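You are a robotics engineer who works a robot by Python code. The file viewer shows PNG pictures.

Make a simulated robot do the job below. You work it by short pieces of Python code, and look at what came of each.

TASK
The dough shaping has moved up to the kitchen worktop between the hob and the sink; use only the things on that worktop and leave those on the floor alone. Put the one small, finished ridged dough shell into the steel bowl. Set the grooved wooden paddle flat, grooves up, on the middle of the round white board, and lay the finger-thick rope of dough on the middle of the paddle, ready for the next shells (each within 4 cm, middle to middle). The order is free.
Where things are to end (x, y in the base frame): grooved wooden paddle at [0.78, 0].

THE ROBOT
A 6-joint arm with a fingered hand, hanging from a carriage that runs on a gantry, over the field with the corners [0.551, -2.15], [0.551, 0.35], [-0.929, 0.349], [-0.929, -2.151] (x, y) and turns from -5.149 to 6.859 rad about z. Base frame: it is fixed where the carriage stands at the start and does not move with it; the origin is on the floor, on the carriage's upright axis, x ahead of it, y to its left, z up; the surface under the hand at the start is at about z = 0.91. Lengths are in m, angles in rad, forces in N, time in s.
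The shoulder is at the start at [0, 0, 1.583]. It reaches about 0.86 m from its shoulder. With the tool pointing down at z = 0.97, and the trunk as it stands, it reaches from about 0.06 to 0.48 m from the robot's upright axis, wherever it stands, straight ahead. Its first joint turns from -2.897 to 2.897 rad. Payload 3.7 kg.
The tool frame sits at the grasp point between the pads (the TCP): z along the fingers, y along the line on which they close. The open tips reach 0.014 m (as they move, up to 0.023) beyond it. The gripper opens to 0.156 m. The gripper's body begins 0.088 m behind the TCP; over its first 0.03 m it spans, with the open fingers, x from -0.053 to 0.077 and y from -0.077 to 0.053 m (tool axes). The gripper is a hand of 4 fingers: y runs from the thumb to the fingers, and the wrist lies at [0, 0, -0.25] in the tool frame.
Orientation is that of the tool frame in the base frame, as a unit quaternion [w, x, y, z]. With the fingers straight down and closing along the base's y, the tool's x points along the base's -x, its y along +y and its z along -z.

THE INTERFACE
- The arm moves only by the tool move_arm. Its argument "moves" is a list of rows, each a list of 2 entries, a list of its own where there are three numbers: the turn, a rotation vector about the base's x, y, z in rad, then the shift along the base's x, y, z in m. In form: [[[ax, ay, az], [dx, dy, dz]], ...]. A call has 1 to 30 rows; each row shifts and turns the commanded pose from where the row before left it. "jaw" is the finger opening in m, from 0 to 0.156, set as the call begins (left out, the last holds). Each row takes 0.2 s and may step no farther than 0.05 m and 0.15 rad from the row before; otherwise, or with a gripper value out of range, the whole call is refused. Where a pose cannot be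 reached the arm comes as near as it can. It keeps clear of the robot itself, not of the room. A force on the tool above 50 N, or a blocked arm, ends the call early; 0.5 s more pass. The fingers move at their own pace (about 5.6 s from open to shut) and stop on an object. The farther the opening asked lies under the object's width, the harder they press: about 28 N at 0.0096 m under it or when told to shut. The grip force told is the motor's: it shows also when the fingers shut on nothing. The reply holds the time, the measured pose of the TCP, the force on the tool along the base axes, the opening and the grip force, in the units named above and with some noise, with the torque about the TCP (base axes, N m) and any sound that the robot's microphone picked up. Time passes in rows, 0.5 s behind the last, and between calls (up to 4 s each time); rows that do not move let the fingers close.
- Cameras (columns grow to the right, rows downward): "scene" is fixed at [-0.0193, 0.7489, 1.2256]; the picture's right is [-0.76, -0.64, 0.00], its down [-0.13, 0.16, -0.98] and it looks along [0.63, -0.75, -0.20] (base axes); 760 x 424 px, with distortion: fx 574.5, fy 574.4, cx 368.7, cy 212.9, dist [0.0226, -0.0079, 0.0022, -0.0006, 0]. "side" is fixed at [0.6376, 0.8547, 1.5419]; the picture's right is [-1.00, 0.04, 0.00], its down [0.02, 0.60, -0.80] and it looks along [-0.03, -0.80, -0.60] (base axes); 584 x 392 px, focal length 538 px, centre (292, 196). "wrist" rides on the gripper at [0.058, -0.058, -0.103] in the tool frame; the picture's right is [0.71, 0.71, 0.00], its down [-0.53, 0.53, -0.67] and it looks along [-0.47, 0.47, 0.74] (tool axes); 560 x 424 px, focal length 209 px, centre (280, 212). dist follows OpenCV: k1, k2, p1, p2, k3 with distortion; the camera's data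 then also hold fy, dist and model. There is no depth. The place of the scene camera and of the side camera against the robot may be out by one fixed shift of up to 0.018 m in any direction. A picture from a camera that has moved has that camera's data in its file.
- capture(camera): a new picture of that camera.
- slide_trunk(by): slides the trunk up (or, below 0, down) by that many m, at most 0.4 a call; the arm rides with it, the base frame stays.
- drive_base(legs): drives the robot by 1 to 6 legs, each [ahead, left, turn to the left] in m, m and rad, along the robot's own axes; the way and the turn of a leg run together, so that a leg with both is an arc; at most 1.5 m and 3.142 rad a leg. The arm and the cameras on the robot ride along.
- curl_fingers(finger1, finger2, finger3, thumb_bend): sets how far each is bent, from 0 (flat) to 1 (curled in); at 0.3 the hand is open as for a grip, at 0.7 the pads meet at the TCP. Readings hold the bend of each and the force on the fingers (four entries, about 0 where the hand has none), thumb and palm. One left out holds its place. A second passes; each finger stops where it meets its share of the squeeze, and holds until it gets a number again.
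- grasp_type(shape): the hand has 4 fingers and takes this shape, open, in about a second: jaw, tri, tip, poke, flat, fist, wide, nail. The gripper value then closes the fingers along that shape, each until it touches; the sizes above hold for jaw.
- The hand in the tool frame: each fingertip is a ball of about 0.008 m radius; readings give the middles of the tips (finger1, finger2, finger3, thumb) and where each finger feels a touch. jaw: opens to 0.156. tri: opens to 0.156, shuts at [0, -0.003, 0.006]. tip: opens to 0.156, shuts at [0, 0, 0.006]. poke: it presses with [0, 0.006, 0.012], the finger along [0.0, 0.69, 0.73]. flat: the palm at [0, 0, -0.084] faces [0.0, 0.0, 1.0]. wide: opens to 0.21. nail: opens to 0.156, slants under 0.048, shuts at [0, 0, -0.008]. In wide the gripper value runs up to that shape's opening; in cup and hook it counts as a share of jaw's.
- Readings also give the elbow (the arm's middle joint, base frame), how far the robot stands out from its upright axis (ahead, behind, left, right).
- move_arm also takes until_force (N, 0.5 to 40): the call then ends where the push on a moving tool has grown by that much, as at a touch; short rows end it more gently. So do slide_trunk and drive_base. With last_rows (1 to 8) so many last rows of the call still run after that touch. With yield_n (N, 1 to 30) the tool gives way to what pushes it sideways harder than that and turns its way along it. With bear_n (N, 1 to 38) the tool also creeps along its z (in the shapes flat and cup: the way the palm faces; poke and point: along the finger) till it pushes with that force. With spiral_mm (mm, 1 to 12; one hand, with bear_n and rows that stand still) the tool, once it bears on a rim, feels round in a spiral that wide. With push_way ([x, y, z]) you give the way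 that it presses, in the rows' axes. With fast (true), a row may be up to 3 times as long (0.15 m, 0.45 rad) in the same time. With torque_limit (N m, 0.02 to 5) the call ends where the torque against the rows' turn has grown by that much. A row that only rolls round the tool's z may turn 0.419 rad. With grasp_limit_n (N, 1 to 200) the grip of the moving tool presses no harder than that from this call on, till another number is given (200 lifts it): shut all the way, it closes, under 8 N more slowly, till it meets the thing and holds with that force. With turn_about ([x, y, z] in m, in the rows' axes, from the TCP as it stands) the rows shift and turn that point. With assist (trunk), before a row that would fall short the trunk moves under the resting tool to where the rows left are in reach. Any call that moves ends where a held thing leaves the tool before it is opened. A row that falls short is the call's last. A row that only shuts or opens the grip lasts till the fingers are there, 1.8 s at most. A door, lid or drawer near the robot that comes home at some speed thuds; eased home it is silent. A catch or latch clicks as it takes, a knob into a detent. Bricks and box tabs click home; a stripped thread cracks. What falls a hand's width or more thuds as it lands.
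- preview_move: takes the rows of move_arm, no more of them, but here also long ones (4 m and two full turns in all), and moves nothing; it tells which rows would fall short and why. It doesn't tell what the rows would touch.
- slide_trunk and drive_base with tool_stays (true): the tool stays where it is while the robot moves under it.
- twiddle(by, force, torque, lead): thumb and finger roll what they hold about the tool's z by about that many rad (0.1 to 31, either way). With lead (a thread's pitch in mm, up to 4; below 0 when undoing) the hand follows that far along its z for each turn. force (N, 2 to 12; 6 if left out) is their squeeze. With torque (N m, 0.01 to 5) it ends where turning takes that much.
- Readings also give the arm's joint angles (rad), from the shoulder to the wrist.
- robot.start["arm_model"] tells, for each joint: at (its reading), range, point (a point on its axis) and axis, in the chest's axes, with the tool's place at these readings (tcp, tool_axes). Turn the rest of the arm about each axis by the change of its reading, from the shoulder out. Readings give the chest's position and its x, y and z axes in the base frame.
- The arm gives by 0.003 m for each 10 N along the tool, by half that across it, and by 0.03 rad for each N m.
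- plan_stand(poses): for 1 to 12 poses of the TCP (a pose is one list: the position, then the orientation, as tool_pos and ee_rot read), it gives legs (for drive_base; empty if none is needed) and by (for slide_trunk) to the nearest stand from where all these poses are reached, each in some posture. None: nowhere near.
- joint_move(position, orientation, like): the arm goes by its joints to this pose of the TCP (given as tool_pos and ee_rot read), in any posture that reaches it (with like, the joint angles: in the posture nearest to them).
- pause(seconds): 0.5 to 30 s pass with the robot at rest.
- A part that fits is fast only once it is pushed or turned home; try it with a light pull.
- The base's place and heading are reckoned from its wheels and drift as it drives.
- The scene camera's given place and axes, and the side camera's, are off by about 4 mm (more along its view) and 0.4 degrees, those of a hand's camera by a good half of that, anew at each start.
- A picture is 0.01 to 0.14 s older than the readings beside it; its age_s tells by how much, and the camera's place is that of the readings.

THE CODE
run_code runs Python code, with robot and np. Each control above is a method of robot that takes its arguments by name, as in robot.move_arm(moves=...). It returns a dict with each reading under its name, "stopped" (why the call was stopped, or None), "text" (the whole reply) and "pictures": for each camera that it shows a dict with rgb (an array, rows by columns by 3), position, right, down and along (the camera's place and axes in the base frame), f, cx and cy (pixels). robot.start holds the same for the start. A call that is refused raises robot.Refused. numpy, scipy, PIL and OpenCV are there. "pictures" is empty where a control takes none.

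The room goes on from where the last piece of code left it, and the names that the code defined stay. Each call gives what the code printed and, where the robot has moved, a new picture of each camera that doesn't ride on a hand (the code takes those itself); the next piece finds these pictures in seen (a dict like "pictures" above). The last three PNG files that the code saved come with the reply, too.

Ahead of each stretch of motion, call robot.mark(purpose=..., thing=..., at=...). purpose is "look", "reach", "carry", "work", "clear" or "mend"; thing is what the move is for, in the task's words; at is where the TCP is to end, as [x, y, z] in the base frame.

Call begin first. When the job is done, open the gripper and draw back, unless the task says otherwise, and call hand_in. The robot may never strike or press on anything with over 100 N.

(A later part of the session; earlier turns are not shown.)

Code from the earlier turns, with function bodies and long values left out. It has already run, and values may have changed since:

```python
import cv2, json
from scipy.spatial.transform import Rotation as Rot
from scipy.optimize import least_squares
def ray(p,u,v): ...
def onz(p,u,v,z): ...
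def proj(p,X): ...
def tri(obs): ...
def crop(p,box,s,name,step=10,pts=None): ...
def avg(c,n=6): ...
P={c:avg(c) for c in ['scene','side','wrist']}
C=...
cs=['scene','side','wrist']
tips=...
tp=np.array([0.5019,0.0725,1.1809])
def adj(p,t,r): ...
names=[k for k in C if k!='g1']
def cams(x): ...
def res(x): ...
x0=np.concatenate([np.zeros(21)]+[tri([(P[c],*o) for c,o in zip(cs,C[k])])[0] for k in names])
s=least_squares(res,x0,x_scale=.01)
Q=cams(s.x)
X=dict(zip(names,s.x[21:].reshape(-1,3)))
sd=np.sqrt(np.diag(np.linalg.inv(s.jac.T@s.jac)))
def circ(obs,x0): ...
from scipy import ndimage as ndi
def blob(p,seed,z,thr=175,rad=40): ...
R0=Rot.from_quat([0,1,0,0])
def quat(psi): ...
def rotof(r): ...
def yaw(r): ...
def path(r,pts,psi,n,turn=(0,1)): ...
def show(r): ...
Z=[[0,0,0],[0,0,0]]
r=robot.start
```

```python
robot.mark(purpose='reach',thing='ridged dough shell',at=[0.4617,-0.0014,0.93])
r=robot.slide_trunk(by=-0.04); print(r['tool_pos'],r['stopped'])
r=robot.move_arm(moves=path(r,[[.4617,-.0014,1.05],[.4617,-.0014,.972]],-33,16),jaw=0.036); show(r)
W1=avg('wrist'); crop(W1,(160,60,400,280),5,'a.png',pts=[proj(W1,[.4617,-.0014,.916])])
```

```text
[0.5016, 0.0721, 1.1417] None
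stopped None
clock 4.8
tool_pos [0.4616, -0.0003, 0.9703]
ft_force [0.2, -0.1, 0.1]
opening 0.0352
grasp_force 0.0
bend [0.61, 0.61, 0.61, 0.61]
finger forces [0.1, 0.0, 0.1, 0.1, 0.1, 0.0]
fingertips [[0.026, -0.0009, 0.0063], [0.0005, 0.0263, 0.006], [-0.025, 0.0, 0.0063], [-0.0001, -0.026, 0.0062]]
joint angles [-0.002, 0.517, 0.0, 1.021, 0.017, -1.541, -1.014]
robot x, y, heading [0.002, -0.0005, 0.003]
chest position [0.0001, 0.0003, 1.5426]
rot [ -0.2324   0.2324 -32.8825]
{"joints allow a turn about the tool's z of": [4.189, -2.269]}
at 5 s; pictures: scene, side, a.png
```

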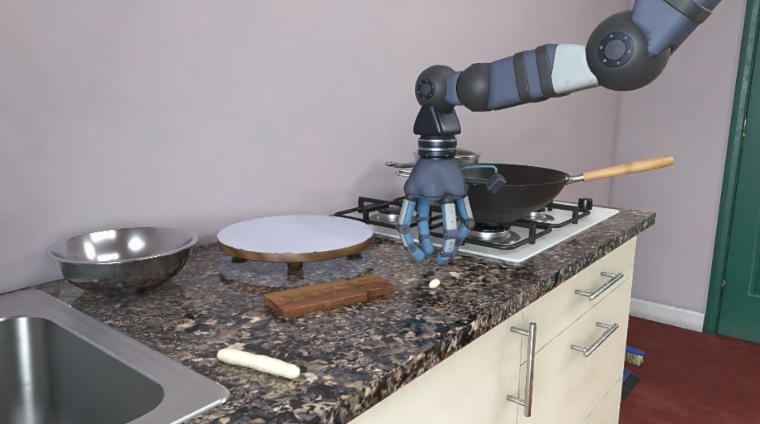

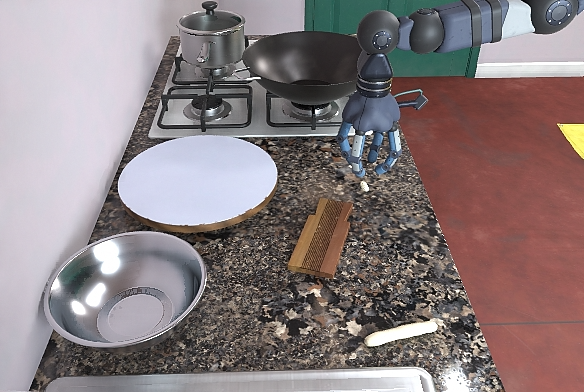

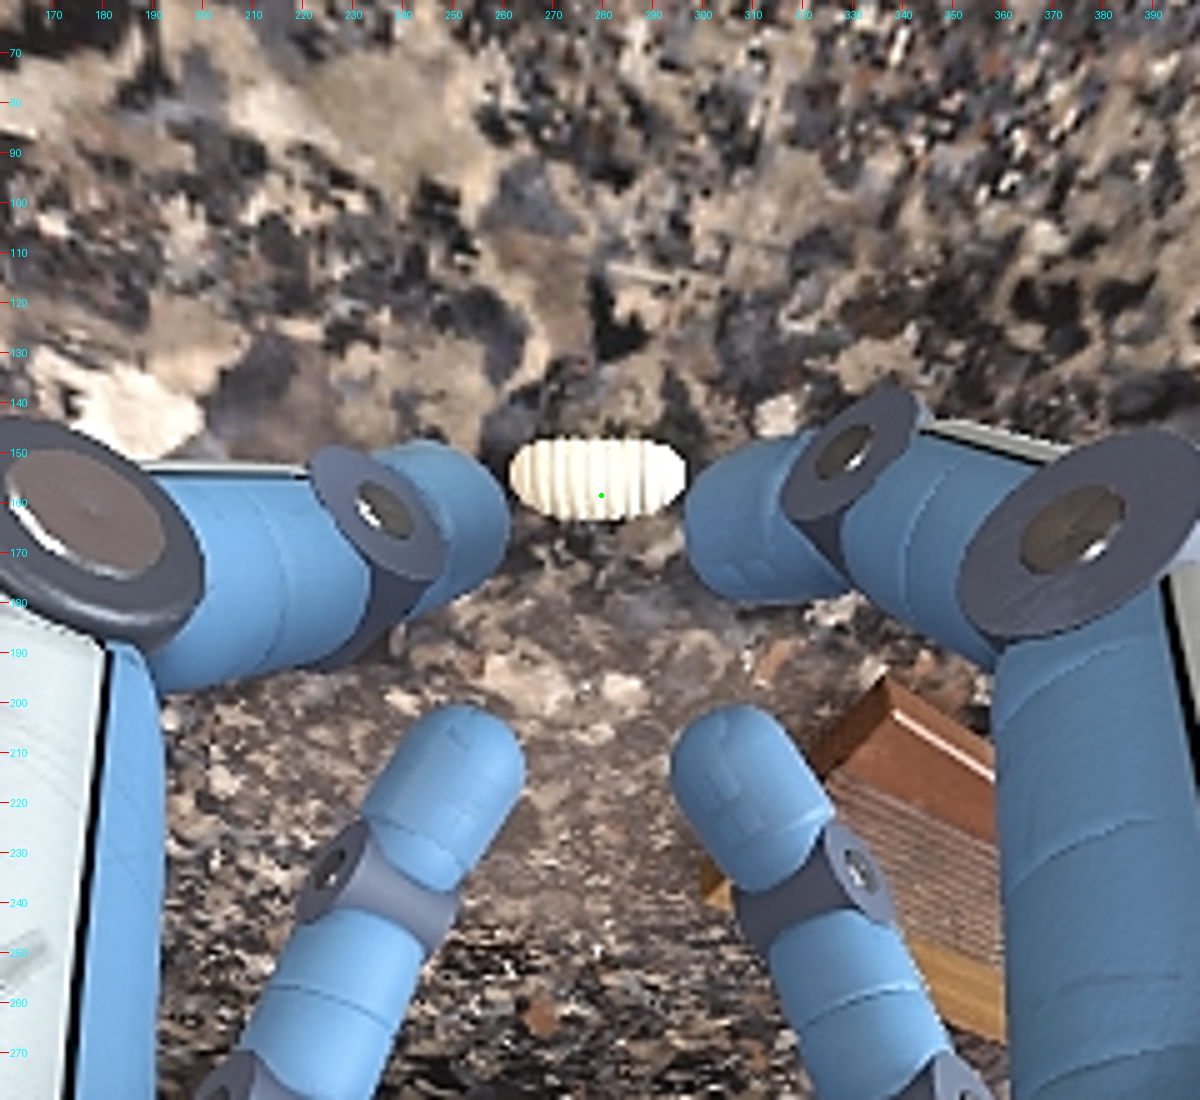

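```python
r1=r
def wadj(p,x):
    M=np.stack([p['right'],p['down'],p['along']],1); return adj(p,M@x[:3],M@x[3:6])
# nominal camera in the tool frame
Wt={'position':np.array([.0583,-.0583,-.1028]),'right':np.array([.7071,.7071,0]),'down':np.array([-.5255,.5255,-.6691]),'along':np.array([-.4731,.4731,.7432]),'f':209.2,'cx':280.,'cy':212.}
Ri=rotof(r1).inv(); print(Ri.apply(W1['position']-r1['tool_pos']),Ri.apply(W1['along']),W1['position'])
wt=[([-.0257,0,.0062],(252.3,212)),([0,.0257,.0062],(305.3,212)),([0,-.0257,.0062],(245.5,163.3)),([.0257,0,.0062],(312,163.5))]
for t,o in wt: print(proj(Wt,t),o)
def ortho(p,z,x0,x1,y0,y1,res=.001):
    gx,gy=np.meshgrid(np.arange(x0,x1,res),np.arange(y0,y1,res)); uv=proj(p,np.stack([gx.ravel(),gy.ravel(),np.full(gx.size,z)],1))
    return cv2.remap(p['rgb'],uv[0].reshape(gx.shape).astype('f4'),uv[1].reshape(gx.shape).astype('f4'),cv2.INTER_CUBIC)
def matches(pa,pb,centres,z=.91,h=.015,m=.012):
    out=[]
    for x,y in centres:
        a=ortho(pa,z,x-h,x+h+1e-6,y-h,y+h+1e-6,.0005).mean(2).astype('f4'); b=ortho(pb,z,x-h-m,x+h+m+1e-6,y-h-m,y+h+m+1e-6,.0005).mean(2).astype('f4')
        if (a==0).any() or (b==0).any(): continue
        a=ndi.gaussian_filter(a,2)-ndi.gaussian_filter(a,12);b=ndi.gaussian_filter(b,2)-ndi.gaussian_filter(b,12)
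        cc=cv2.matchTemplate(b,a,cv2.TM_CCOEFF_NORMED); _,mx,_,l=cv2.minMaxLoc(cc)
        if mx>.78 and a.std()>6: out.append((x,y,proj(pa,[x,y,z]),proj(pb,[x-m+l[0]*.0005,y-m+l[1]*.0005,z]),(-m+l[0]*.0005,-m+l[1]*.0005),mx))
    return out
M=matches(P['wrist'],W1,[(x,y) for x in np.arange(.39,.66,.03) for y in np.arange(-.13,.2,.03)])
for m in M: print(np.round([m[0],m[1],*m[4],m[5]],4))
print(blob(W1,(279,155),.916,thr=170)); print(tri([(W1,279,155.3),(P['wrist'],263.2,23)]))
```

```text
[ 0.0576 -0.059  -0.103 ] [-0.4729  0.4742  0.7426] [ 0.3817 -0.0183  1.0737]
[254.3703 214.6046] (252.3, 212)
[305.6297 214.6046] (305.3, 212)
[249.3446 169.5506] (245.5, 163.3)
[310.6554 169.5506] (312, 163.5)
[ 0.39    0.08   -0.0005  0.      0.9793]
[ 0.39    0.11   -0.0005  0.      0.9683]
[ 0.45    0.2    -0.0005  0.0005  0.953 ]
[ 0.51   -0.04   -0.001   0.      0.7888]
[ 0.51   -0.01   -0.001   0.      0.9138]
[ 0.51    0.02   -0.001  -0.0005  0.9133]
[ 0.54    0.02   -0.001   0.      0.9082]
[ 0.57    0.02   -0.001   0.      0.9417]
(array([ 0.459 , -0.0026]), np.float64(102.14996024840043), array([0.0148, 0.0283]))
(array([ 0.4595, -0.0026,  0.9151]), [0.0001, 0.0001])
at 5 s; pictures: none, as the robot has not moved
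```

```python
def cams(x):
    return {'scene':adj(P['scene'],x[0:3]+x[3:6],x[6:9]),'side':adj(P['side'],x[0:3]+x[9:12],x[12:15]),'wrist':wadj(P['wrist'],x[15:21])}
def res(x):
    Q=cams(x);r=list(x[0:3]/.01)+list(x[3:6]/.004)+list(x[6:9]/.006)+list(x[9:12]/.004)+list(x[12:15]/.006)+list(x[15:18]/.0025)+list(x[18:21]/.004)
    sb=x[21]; zt=x[22]; r+=[(sb-.001)/.002,(zt-.91)/.003]; X=x[23:].reshape(-1,3)
    for i,k in enumerate(names):
        for c,o in zip(cs,C[k]): r+=list((proj(Q[c],X[i])-o)/(0.6 if k!='r1' else 2))
    for t,a,b in tips:
        t=np.array([t[0],t[1],-.0062+sb])
        r+=list((proj(Q['scene'],tp+t)-a)/.8)+list((proj(Q['side'],tp+t)-b)/.8)
    r+=list((X[:6,2]-X[:6,2].mean())/.0005)
    w=wadj(Wt,x[15:21]); w1=wadj(W1,x[15:21])
    for t,o in wt:
        t=np.array(t); d=np.r_[t[:2]/.0257*.65,-.76]; r+=list((proj(w,t+sb*d)-o)/.8)
    r+=list((proj(w1,X[6])-(279,155.3))/.6)
    for m in M: r+=list((onz(Q['wrist'],*m[2],zt)-onz(w1,*m[3],zt))[:2]/.001)
    return np.array(r)
x0=np.concatenate([np.zeros(21),[0,.91]]+[X[k] for k in names])
s=least_squares(res,x0,x_scale=.01)
print(s.cost,s.x[:21].reshape(-1,3),s.x[21:23]);Q=cams(s.x);X=dict(zip(names,s.x[23:].reshape(-1,3)));print(X);camx=s.x[:21].copy()
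print(blob(wadj(W1,camx[15:21]),(279,155),X['shell'][2],thr=170))
```

```text
9.01919341702397 [[-0.0023 -0.0058 -0.0066]
 [ 0.0007 -0.0018 -0.0002]
 [ 0.0021  0.0028 -0.0054]
 [-0.001   0.0008 -0.0008]
 [ 0.0022 -0.002  -0.001 ]
 [ 0.0011  0.0035  0.0005]
 [ 0.0012 -0.0021 -0.0044]] [0.0019 0.9108]
{'A': array([0.618 , 0.2193, 0.9237]), 'B': array([0.5472, 0.242 , 0.9239]), 'C': array([0.5056, 0.1163, 0.924 ]), 'D': array([0.4931, 0.0626, 0.924 ]), 'E': array([0.5522, 0.0415, 0.9238]), 'F': array([0.5758, 0.0928, 0.9237]), 'shell': array([ 0.4618, -0.0013,  0.9173]), 'r1': array([0.5082, 0.3715, 0.9184])}
(array([ 0.4618, -0.0014]), np.float64(102.38017107868643), array([0.0148, 0.0284]))
at 5 s; pictures: none, as the robot has not moved
```

```python
rows=path(r,[[.4618,-.0013,.95],[.4618,-.0013,.9215]],None,12)+[[[0,0,0],[0,0,.0008]]]
r=robot.move_arm(moves=rows,until_force=2,last_rows=1); show(r)
if r['tool_pos'][2]<.9295:
    r=robot.move_arm(moves=[Z]*3,jaw=0.0,grasp_limit_n=4); show(r)
W=avg('wrist',3); crop(W,(160,80,400,280),5,'a.png')
```

```text
stopped None
clock 8.4
tool_pos [0.4621, -0.0024, 0.9272]
ft_force [0.1, 0.7, -0.3]
opening 0.0353
grasp_force 0.1
bend [0.61, 0.61, 0.61, 0.61]
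finger forces [0.0, 0.1, 0.0, 0.1, 0.0, 0.1]
fingertips [[0.026, -0.0009, 0.0063], [0.0, 0.0261, 0.0061], [-0.025, 0.0, 0.0063], [-0.0001, -0.026, 0.0062]]
joint angles [0.005, 0.578, 0.0, 0.738, 0.002, -1.319, -1.004]
robot x, y, heading [0.002, -0.0005, 0.003]
chest position [0.0001, 0.0003, 1.5426]
rot [ -0.1162   0.1162 -32.8825]
{"joints allow a turn about the tool's z of": [4.014, -1.92], 'a touch in row 12; it went on from row 13': ''}
stopped None
clock 10.7
tool_pos [0.4624, -0.003, 0.9292]
ft_force [-2.1, -0.1, 6.4]
opening 0.0
grasp_force 4.0
bend [0.68, 0.67, 0.68, 0.7]
finger forces [3.2, 0.0, 0.3, 0.1, 0.0, 0.0]
fingertips [[0.009, 0.0003, 0.0098], [-0.0002, 0.0102, 0.0082], [-0.0102, 0.0022, 0.0091], [-0.0003, -0.0078, 0.0084]]
joint angles [0.007, 0.579, 0.0, 0.74, -0.002, -1.325, -1.004]
robot x, y, heading [0.002, -0.0005, 0.003]
chest position [0.0001, 0.0003, 1.5426]
rot [ -0.1162   0.2324 -32.8825]
{'mean force': [-0.75, 0.19, 2.66], 'touch': [[0.0096, 0.0022, 0.0183], None, None, None], "joints allow a turn about the tool's z of": [4.014, -1.92]}
at 11 s; pictures: scene, side, a.png
```

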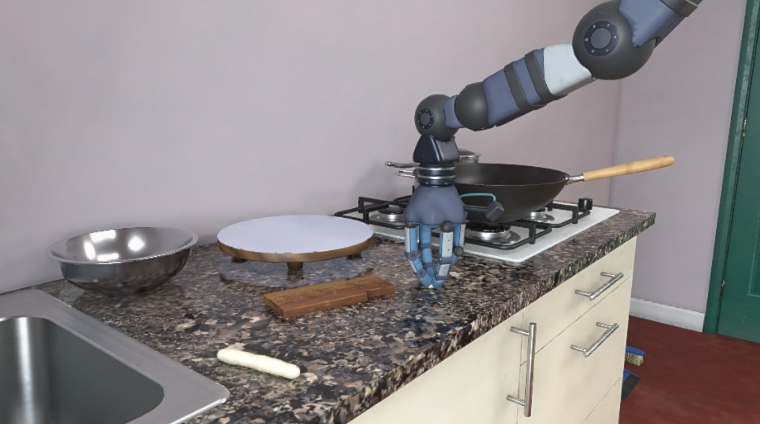

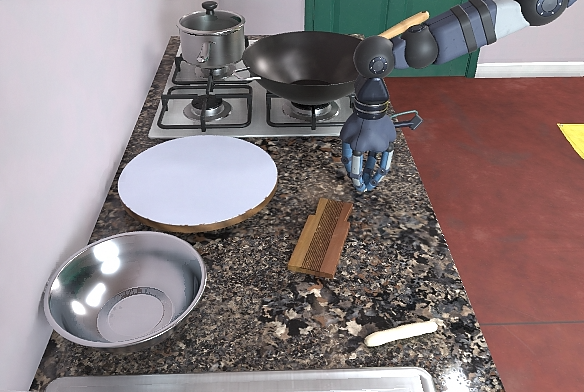

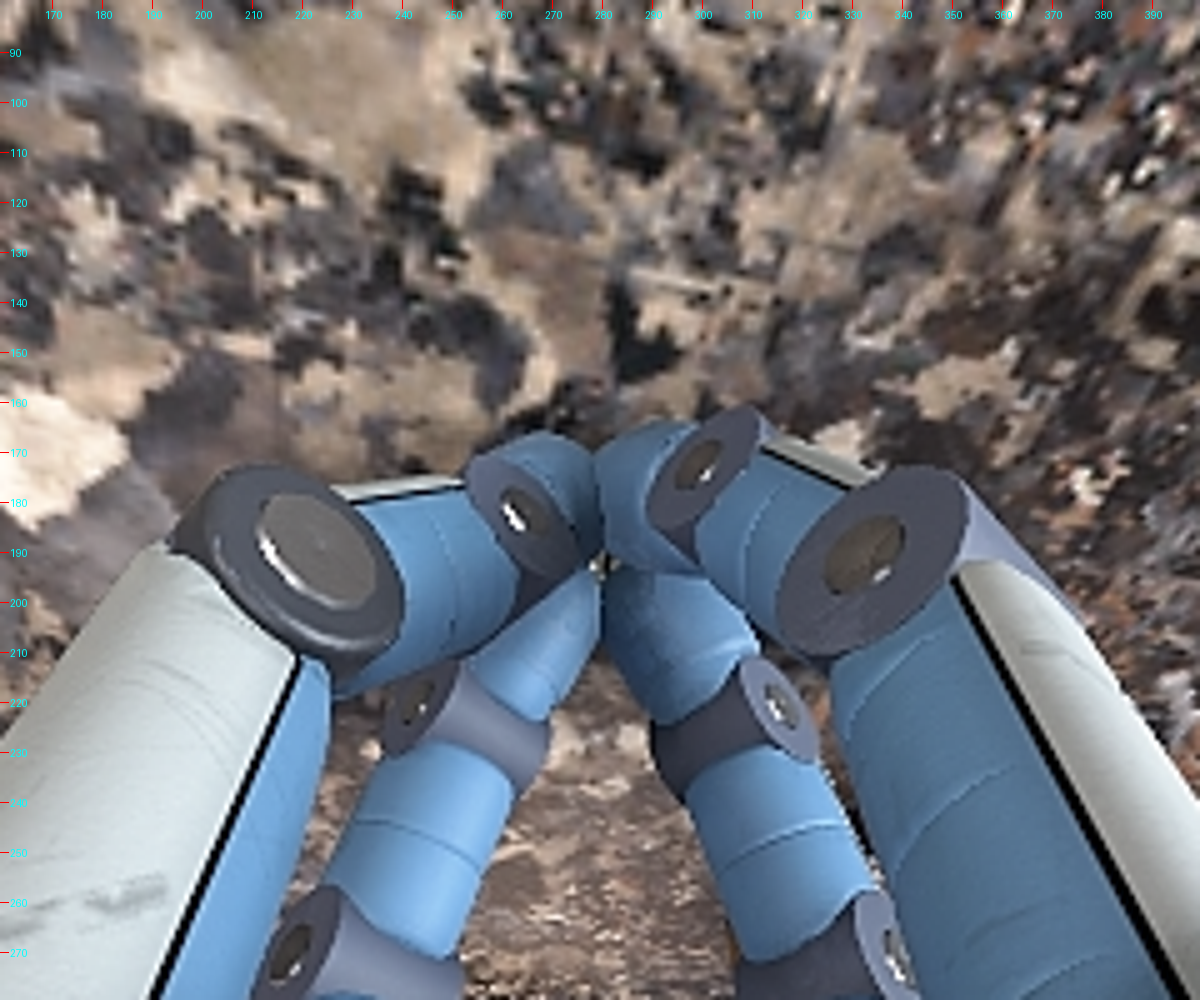

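```python
def fixed(c,n=4):
    p=dict(Q[c]); p['rgb']=avg(c,n)['rgb']; return p
S=fixed('scene');D=fixed('side')
crop(S,(380,235,490,310),10,'a.png');crop(D,(320,140,420,220),10,'b.png');crop(W,(0,0,560,424),2,'c.png',step=40)
```

```text
at 11 s; pictures: a.png, b.png, c.png
```

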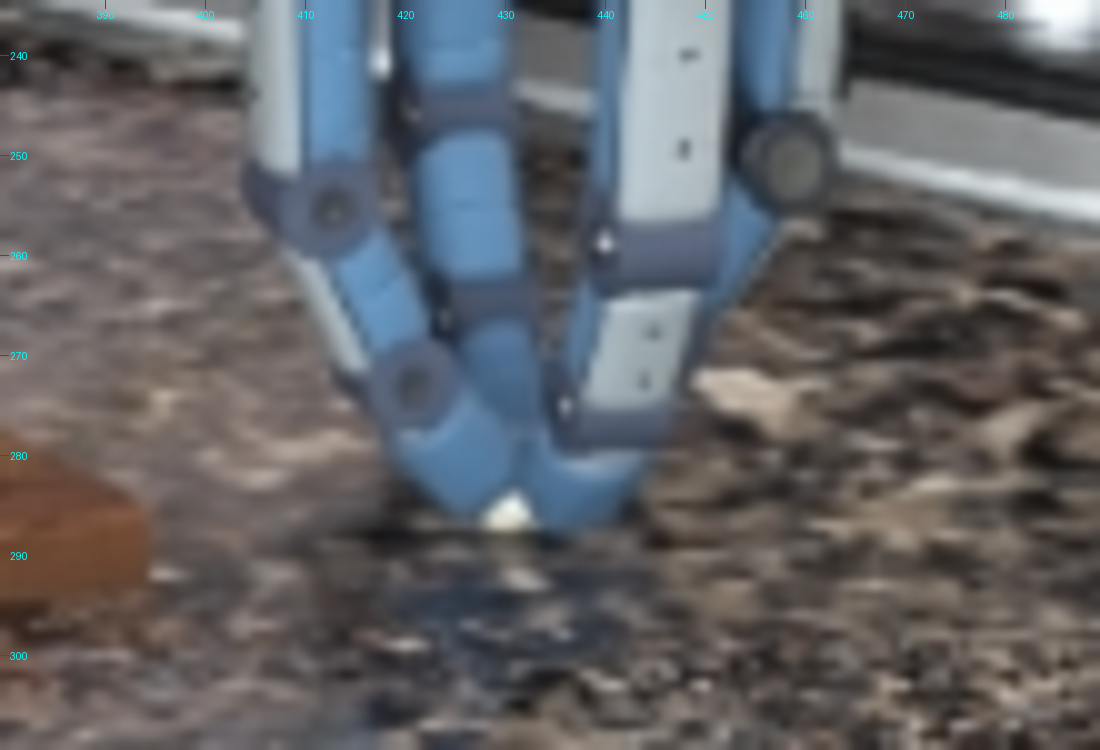

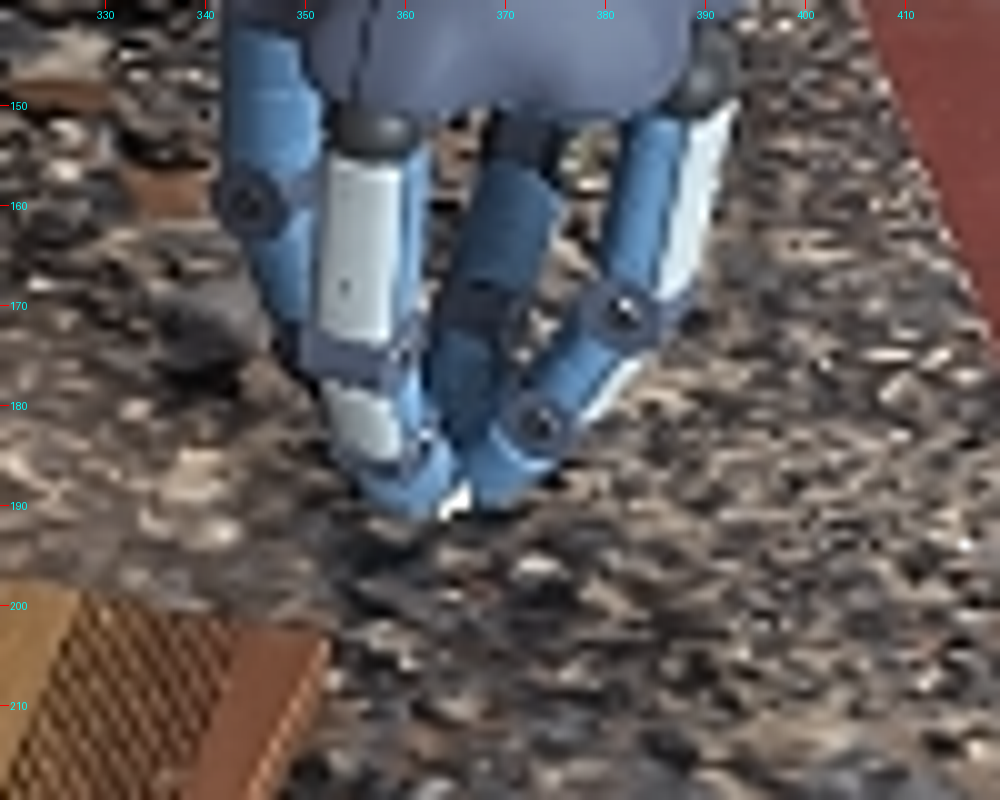

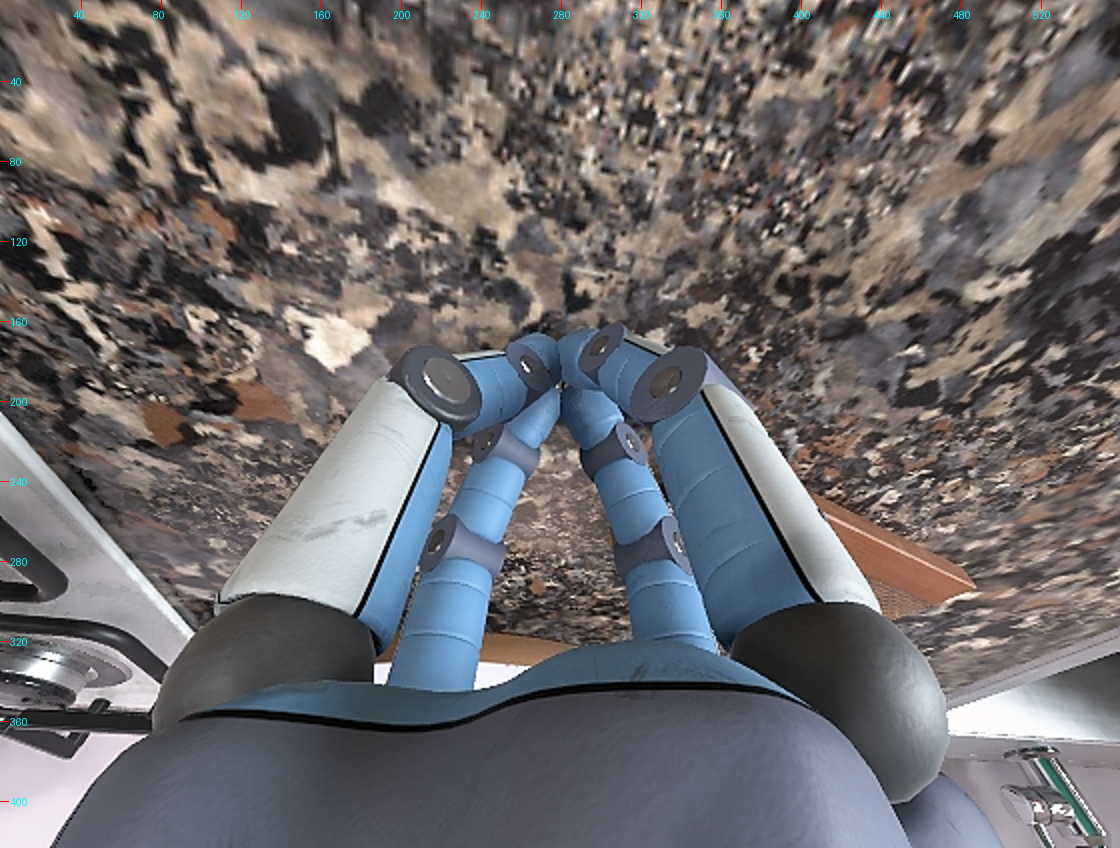

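```python
print(r['text'])
r=robot.pause(seconds=0.5); print(r['text'])
W=avg('wrist',6); crop(W,(250,160,315,225),14,'a.png')
```

```text
clock: 10.7
tool_pos: [0.4624, -0.003, 0.9292]
ee_rot: [-0.002, 0.283, 0.959, -0.001]
ft_force: [-2.1, -0.1, 6.4]
mean force: [-0.75, 0.19, 2.66]
moment: [0.05, 0.07, 0.02]
opening: 0.0
grasp_force: 4.0
shape: jaw
bend: [0.68, 0.67, 0.68, 0.7]
finger forces: [3.2, 0.0, 0.3, 0.1, 0.0, 0.0]
fingertips: [[0.009, 0.0003, 0.0098], [-0.0002, 0.0102, 0.0082], [-0.0102, 0.0022, 0.0091], [-0.0003, -0.0078, 0.0084]]
touch: [[0.0096, 0.0022, 0.0183], -, -, -]
joint angles: [0.007, 0.579, 0.0, 0.74, -0.002, -1.325, -1.004]
elbow: [0.2154, 0.0018, 1.2783]
joints allow a turn about the tool's z of: [4.014, -1.92]
trunk travel left (down, up): [-0.61, 0.069]
robot x, y, heading: [0.002, -0.0005, 0.003]
stands out: [0.516, 0.094, 0.094, 0.094]
chest position: [0.0001, 0.0003, 1.5426]
chest axes: [[1.0, 0.0, 0.0], [0.0, 1.0, 0.0], [0.0, 0.0, 1.0]]
clock: 11.2
tool_pos: [0.4624, -0.003, 0.9292]
ee_rot: [-0.002, 0.283, 0.959, -0.001]
ft_force: [-1.9, -0.4, 5.6]
mean force: [-1.86, -0.26, 5.98]
moment: [0.04, 0.06, 0.0]
opening: 0.0
grasp_force: 4.3
shape: jaw
bend: [0.68, 0.67, 0.68, 0.7]
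finger forces: [3.3, 0.0, 0.3, 0.0, 0.0, 0.0]
fingertips: [[0.009, 0.0003, 0.0098], [-0.0002, 0.0102, 0.0082], [-0.0102, 0.0022, 0.0091], [-0.0003, -0.0078, 0.0084]]
touch: [[0.0095, 0.0028, 0.0176], -, [-0.0097, -0.0032, 0.0163], -]
joint angles: [0.007, 0.579, 0.0, 0.74, 0.0, -1.325, -1.004]
elbow: [0.2154, 0.0018, 1.2783]
trunk travel left (down, up): [-0.61, 0.069]
robot x, y, heading: [0.002, -0.0005, 0.003]
stands out: [0.516, 0.094, 0.094, 0.094]
chest position: [0.0001, 0.0003, 1.5426]
chest axes: [[1.0, 0.0, 0.0], [0.0, 1.0, 0.0], [0.0, 0.0, 1.0]]
at 11 s; pictures: scene, side, a.png
```

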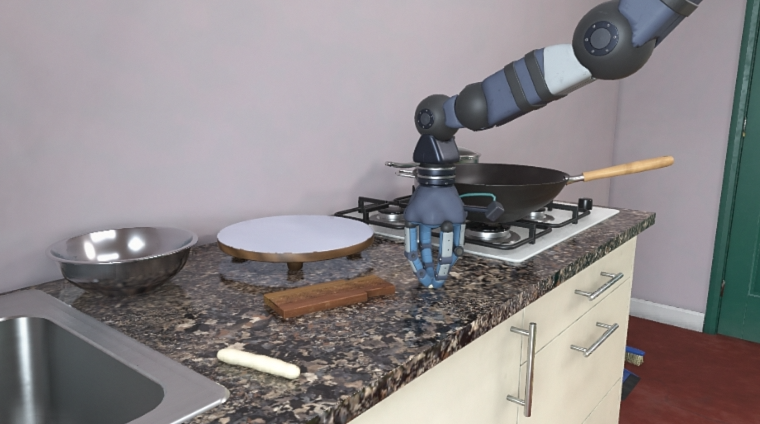

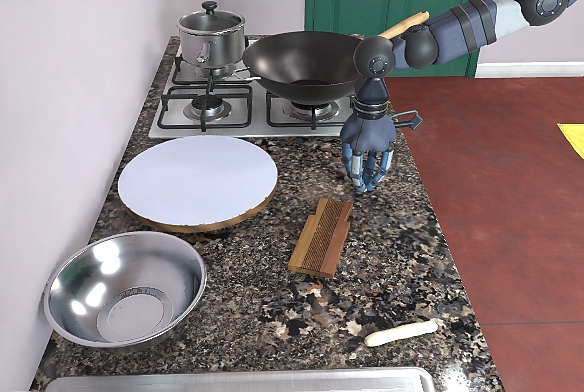

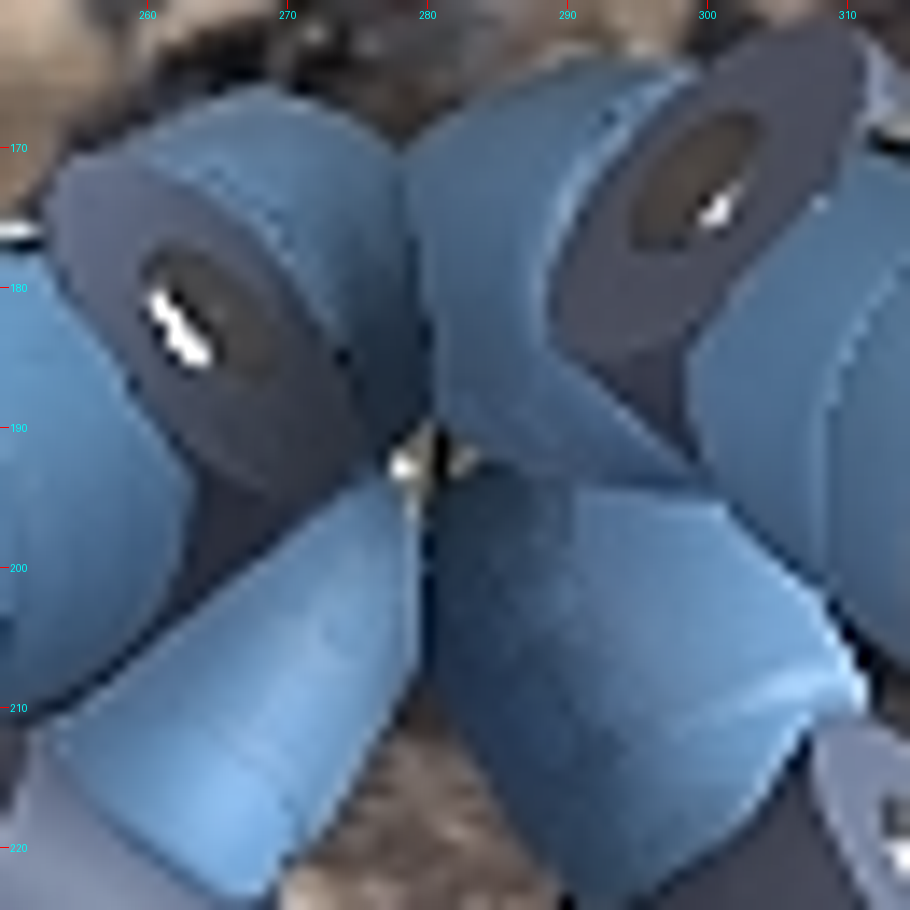

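```python
robot.mark(purpose='carry',thing='ridged dough shell',at=[0.84,0.305,0.94])
r=robot.move_arm(moves=[[[0,0,0],[0,0,d]] for d in [.002,.003,.004,.006,.008,.008]]); print(r['text'])
W=avg('wrist',3); crop(W,(160,80,400,280),5,'c.png')
S=fixed('scene');D=fixed('side')
crop(S,(380,225,490,310),10,'a.png');crop(D,(320,130,420,220),10,'b.png')
```

```text
clock: 12.9
tool_pos: [0.4616, -0.0023, 0.9587]
ee_rot: [-0.001, 0.283, 0.959, -0.002]
ft_force: [0.1, 0.5, -0.3]
moment: [-0.03, 0.01, -0.03]
opening: 0.0
grasp_force: 3.9
shape: jaw
bend: [0.68, 0.67, 0.68, 0.7]
finger forces: [0.0, 0.1, 0.0, 0.1, 0.0, 0.1]
fingertips: [[0.009, 0.0003, 0.0098], [-0.0004, 0.0112, 0.0096], [-0.0102, 0.0022, 0.0091], [-0.0003, -0.0078, 0.0084]]
joint angles: [0.005, 0.524, 0.0, 0.958, 0.005, -1.487, -1.007]
elbow: [0.1966, -0.0003, 1.2648]
joints allow a turn about the tool's z of: [4.014, -2.094]
trunk travel left (down, up): [-0.61, 0.069]
robot x, y, heading: [0.002, -0.0005, 0.003]
stands out: [0.514, 0.094, 0.094, 0.094]
chest position: [0.0001, 0.0003, 1.5426]
chest axes: [[1.0, 0.0, 0.0], [0.0, 1.0, 0.0], [0.0, 0.0, 1.0]]
at 13 s; pictures: scene, side, c.png, a.png, b.png
```

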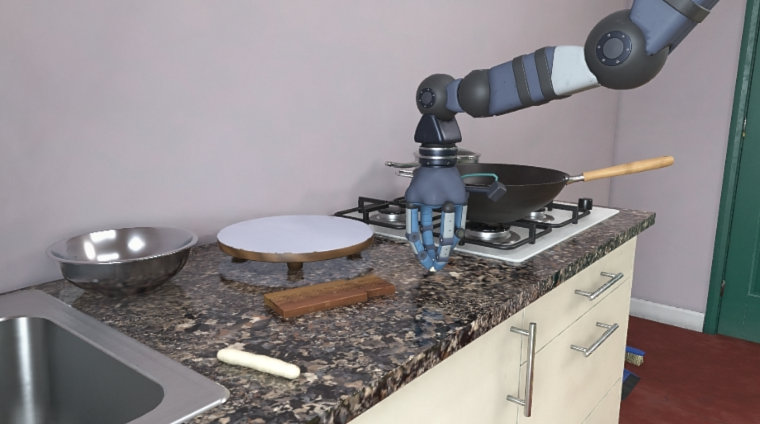

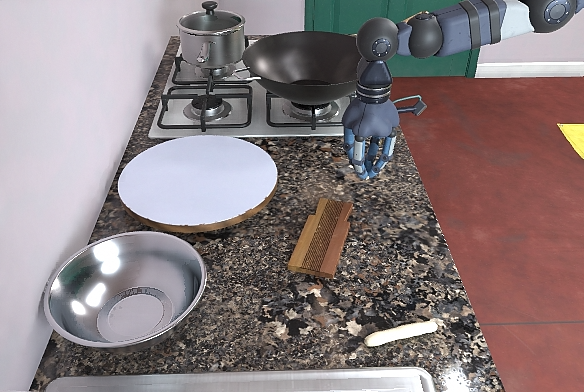

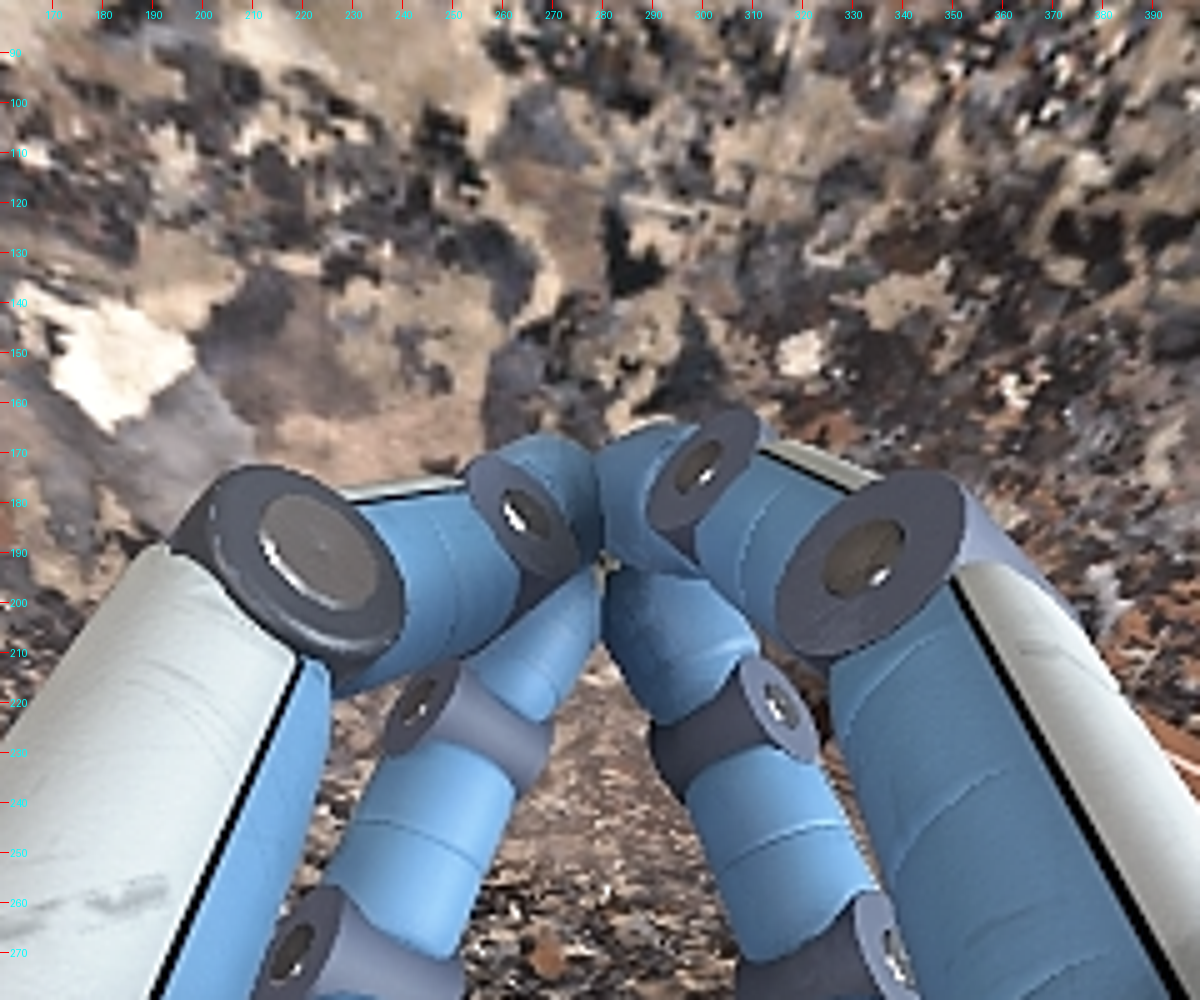

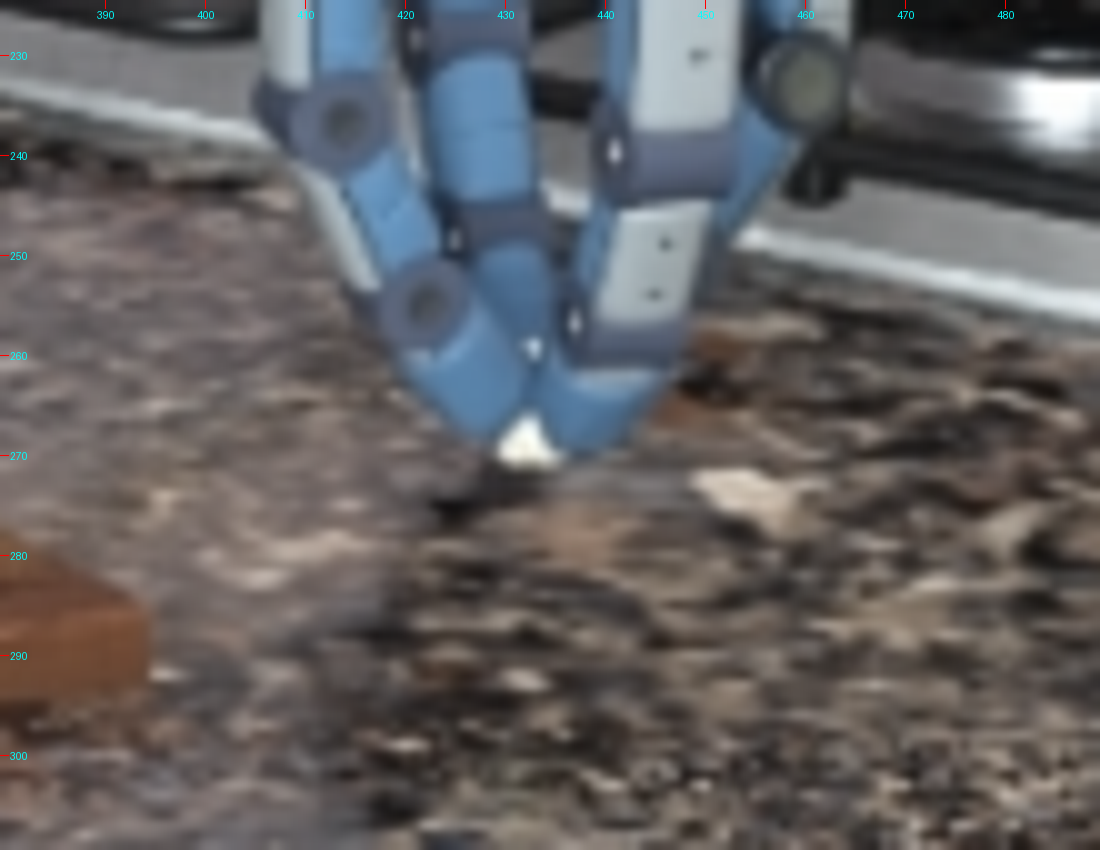

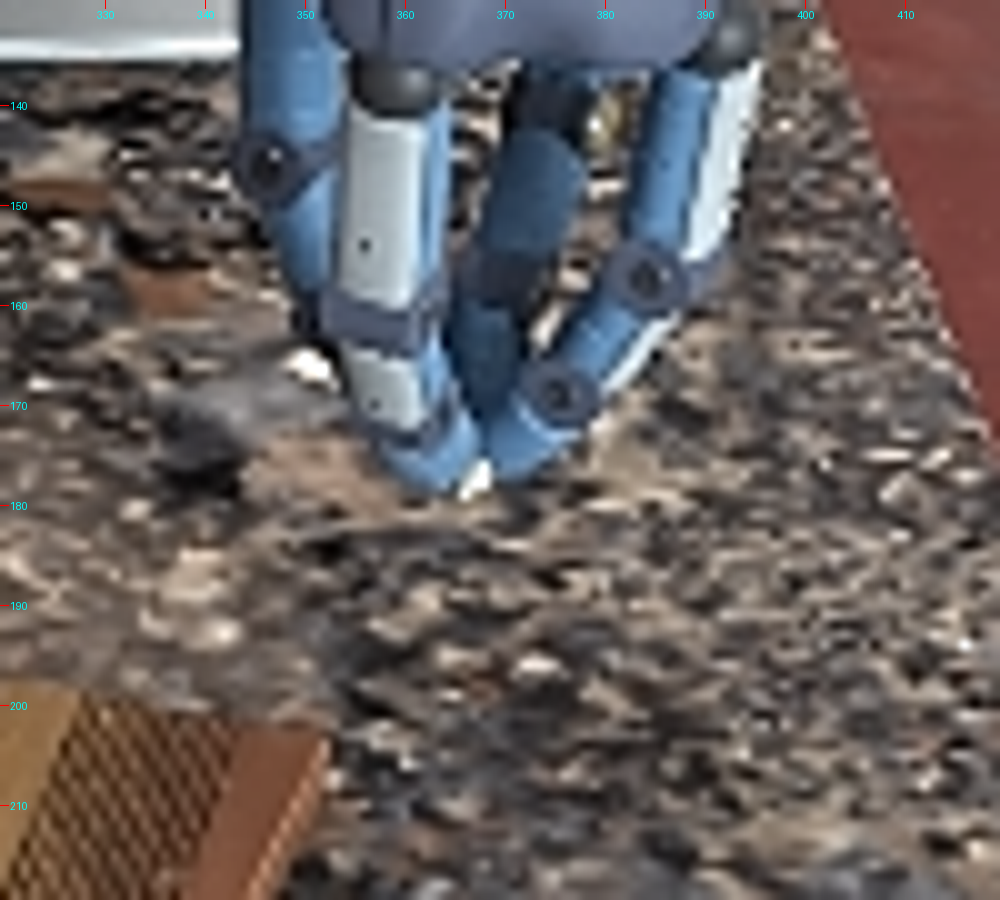

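```python
r=robot.move_arm(moves=path(r,[[.4616,-.002,1.035]],None,6)); print(r['stopped'],r['tool_pos'])
h=.29; d=Rot.from_euler('z',-h/2).apply([.385,.168,0])/(np.sin(h/2)/(h/2))
if not r['stopped']:
    r=robot.drive_base(legs=[[float(d[0]),float(d[1]),h]]); print(r['text'])
W=avg('wrist',3); crop(W,(0,0,560,424),2,'c.png',step=40)
S=fixed('scene');D=fixed('side')
def near(p,Xp,w,s,name,pts=None):
    u,v=proj(p,Xp).round().astype(int); crop(p,(u-w,v-w,u+w,v+w),s,name,pts=None if pts is None else [proj(p,x) for x in pts])
def tipsw(r): return np.array(r['tool_pos'])+rotof(r).apply(r['fingertips'])
near(S,r['tool_pos'],50,8,'a.png',tipsw(r));near(D,r['tool_pos'],50,8,'b.png',tipsw(r))
```

```text
None [0.4619, -0.0013, 1.0328]
clock: 17.1
tool_pos: [0.8298, 0.2994, 1.0323]
ee_rot: [-0.002, 0.141, 0.99, -0.001]
ft_force: [-0.5, -0.7, -0.5]
moment: [-0.01, 0.02, 0.0]
opening: 0.0
grasp_force: 4.0
shape: jaw
bend: [0.68, 0.67, 0.68, 0.7]
finger forces: [0.1, 0.0, 0.1, 0.1, 0.1, 0.0]
fingertips: [[0.009, 0.0003, 0.0098], [-0.0004, 0.0112, 0.0096], [-0.0102, 0.0022, 0.0091], [-0.0003, -0.0078, 0.0084]]
joint angles: [0.003, 0.508, 0.0, 1.269, -0.003, -1.782, -0.998]
elbow: [0.5736, 0.2211, 1.2641]
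trunk travel left (down, up): [-0.61, 0.069]
robot x, y, heading: [0.3842, 0.1679, 0.292]
stands out: [0.515, 0.094, 0.094, 0.094]
chest position: [0.3855, 0.1684, 1.543]
chest axes: [[0.9581, 0.2864, 0.0], [-0.2864, 0.9581, 0.0], [0.0, 0.0, 1.0]]
at 17 s; pictures: scene, side, c.png, a.png, b.png
```

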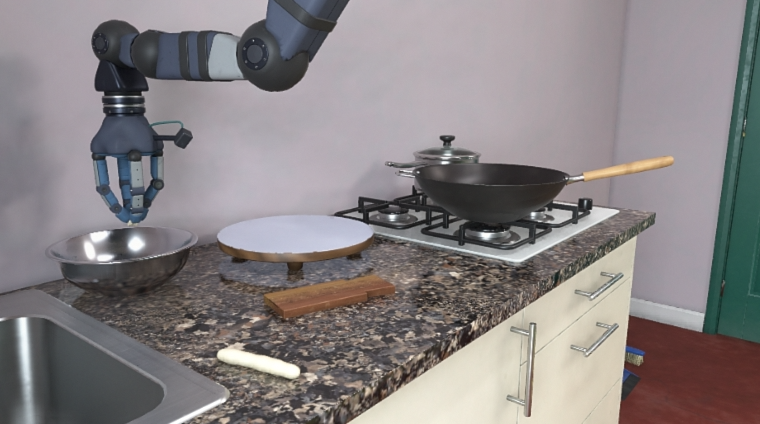

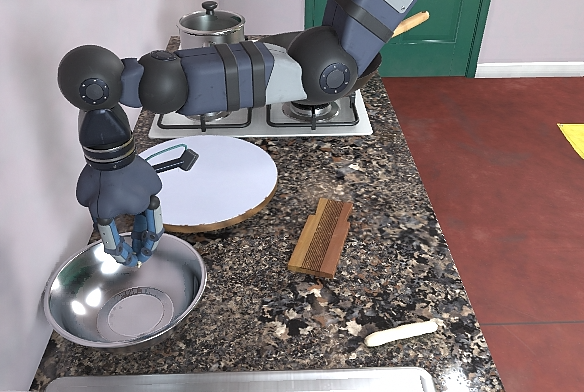

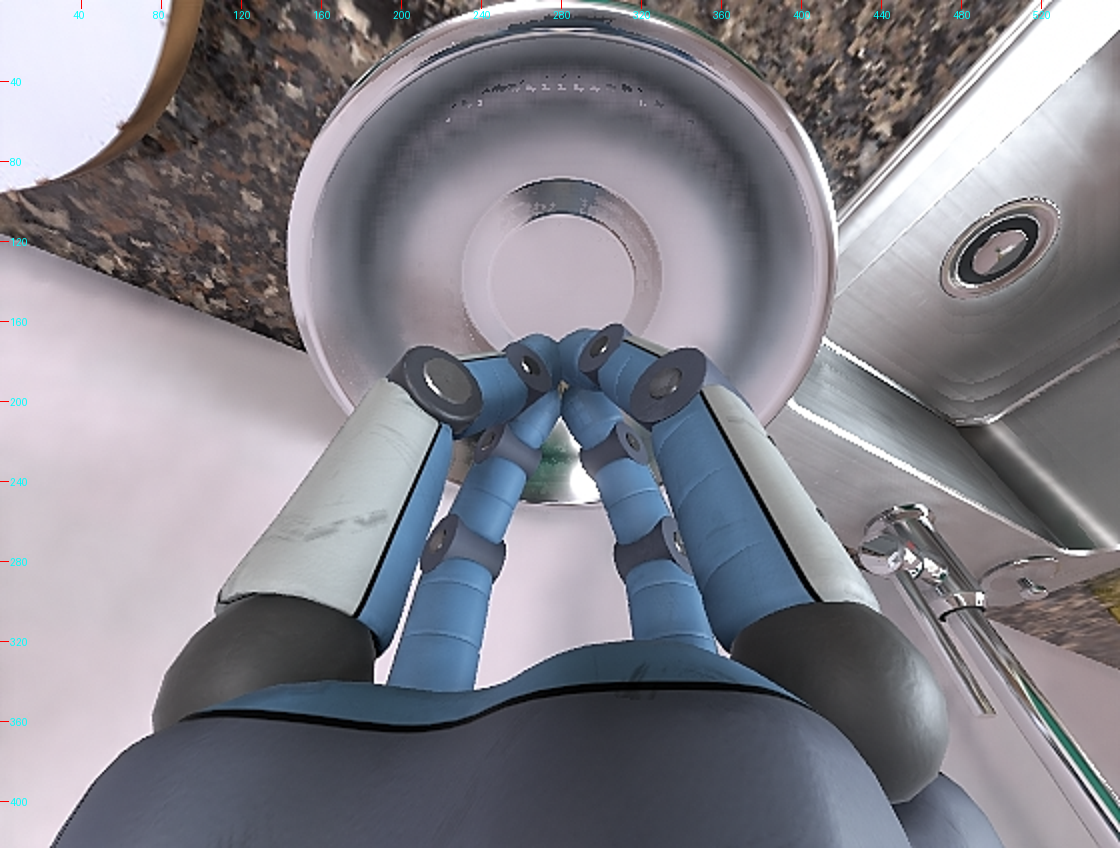

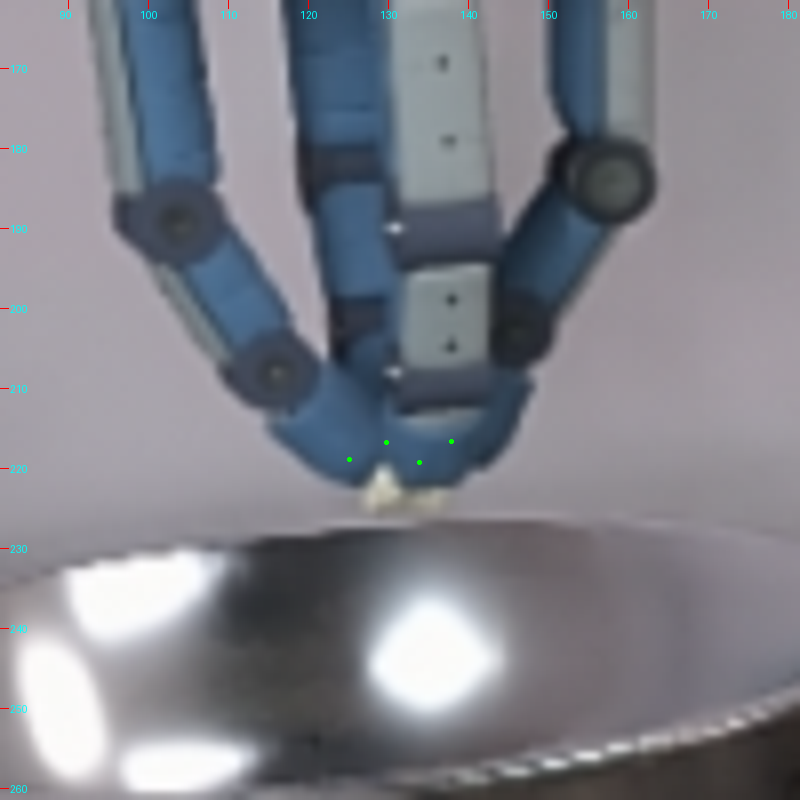

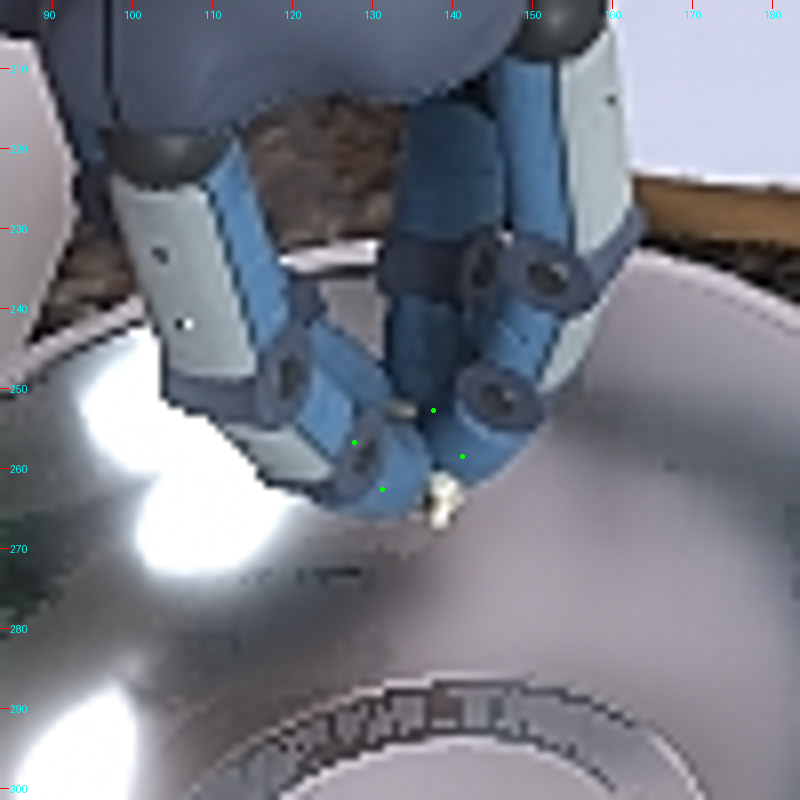

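```python
Q['w']=wadj(W,camx[15:21]); Wb=Q['w']
def circ(obs,x0):
    def rr(x): return [np.linalg.norm(onz(Q[c],u,v,x[2])[:2]-x[:2])-x[3] for c,u,v in obs]
    s=least_squares(rr,x0);return s.x,np.abs(s.fun).max()
rimo=[('scene',45.5,252),('scene',197,238),('scene',105,263),('scene',145,226.3),('side',43.5,298),('side',207,275),('side',144,231),('side',110,348)]
print(circ(rimo,[.84,.3,.98,.11]))
wo=[('w',143.5,125),('w',419,125),('w',281,252.5),('w',180,32),('w',383,35)]
for z in [.975,.98]:
    pts=np.array([onz(Wb,u,v,z)[:2] for _,u,v in wo]); print(least_squares(lambda x:np.linalg.norm(pts-x[:2],axis=1)-x[2],[.84,.3,.11]).x)
print(circ([('w',244,138),('w',317,138),('w',280,107),('side',108,318),('side',164.5,314),('side',141,293.5),('side',132,340)],[.84,.3,.92,.04]))
print(robot.preview_move(moves=path(r,[[.842,.305,1.0],[.842,.305,.942]],None,8))['text'])
```

```text
(array([0.8467, 0.3072, 0.9818, 0.1113]), np.float64(0.0017850317331456061))
[0.8476 0.3099 0.1135]
[0.8449 0.3085 0.11  ]
(array([0.8467, 0.3099, 0.9146, 0.0416]), np.float64(0.0028605837375984683))
every row is in reach
fingertips at the last pose, as now bent (base frame): [[0.833, 0.308, 0.934], [0.845, 0.316, 0.934], [0.851, 0.303, 0.934], [0.839, 0.297, 0.935]]
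at 17 s; pictures: scene, side
```

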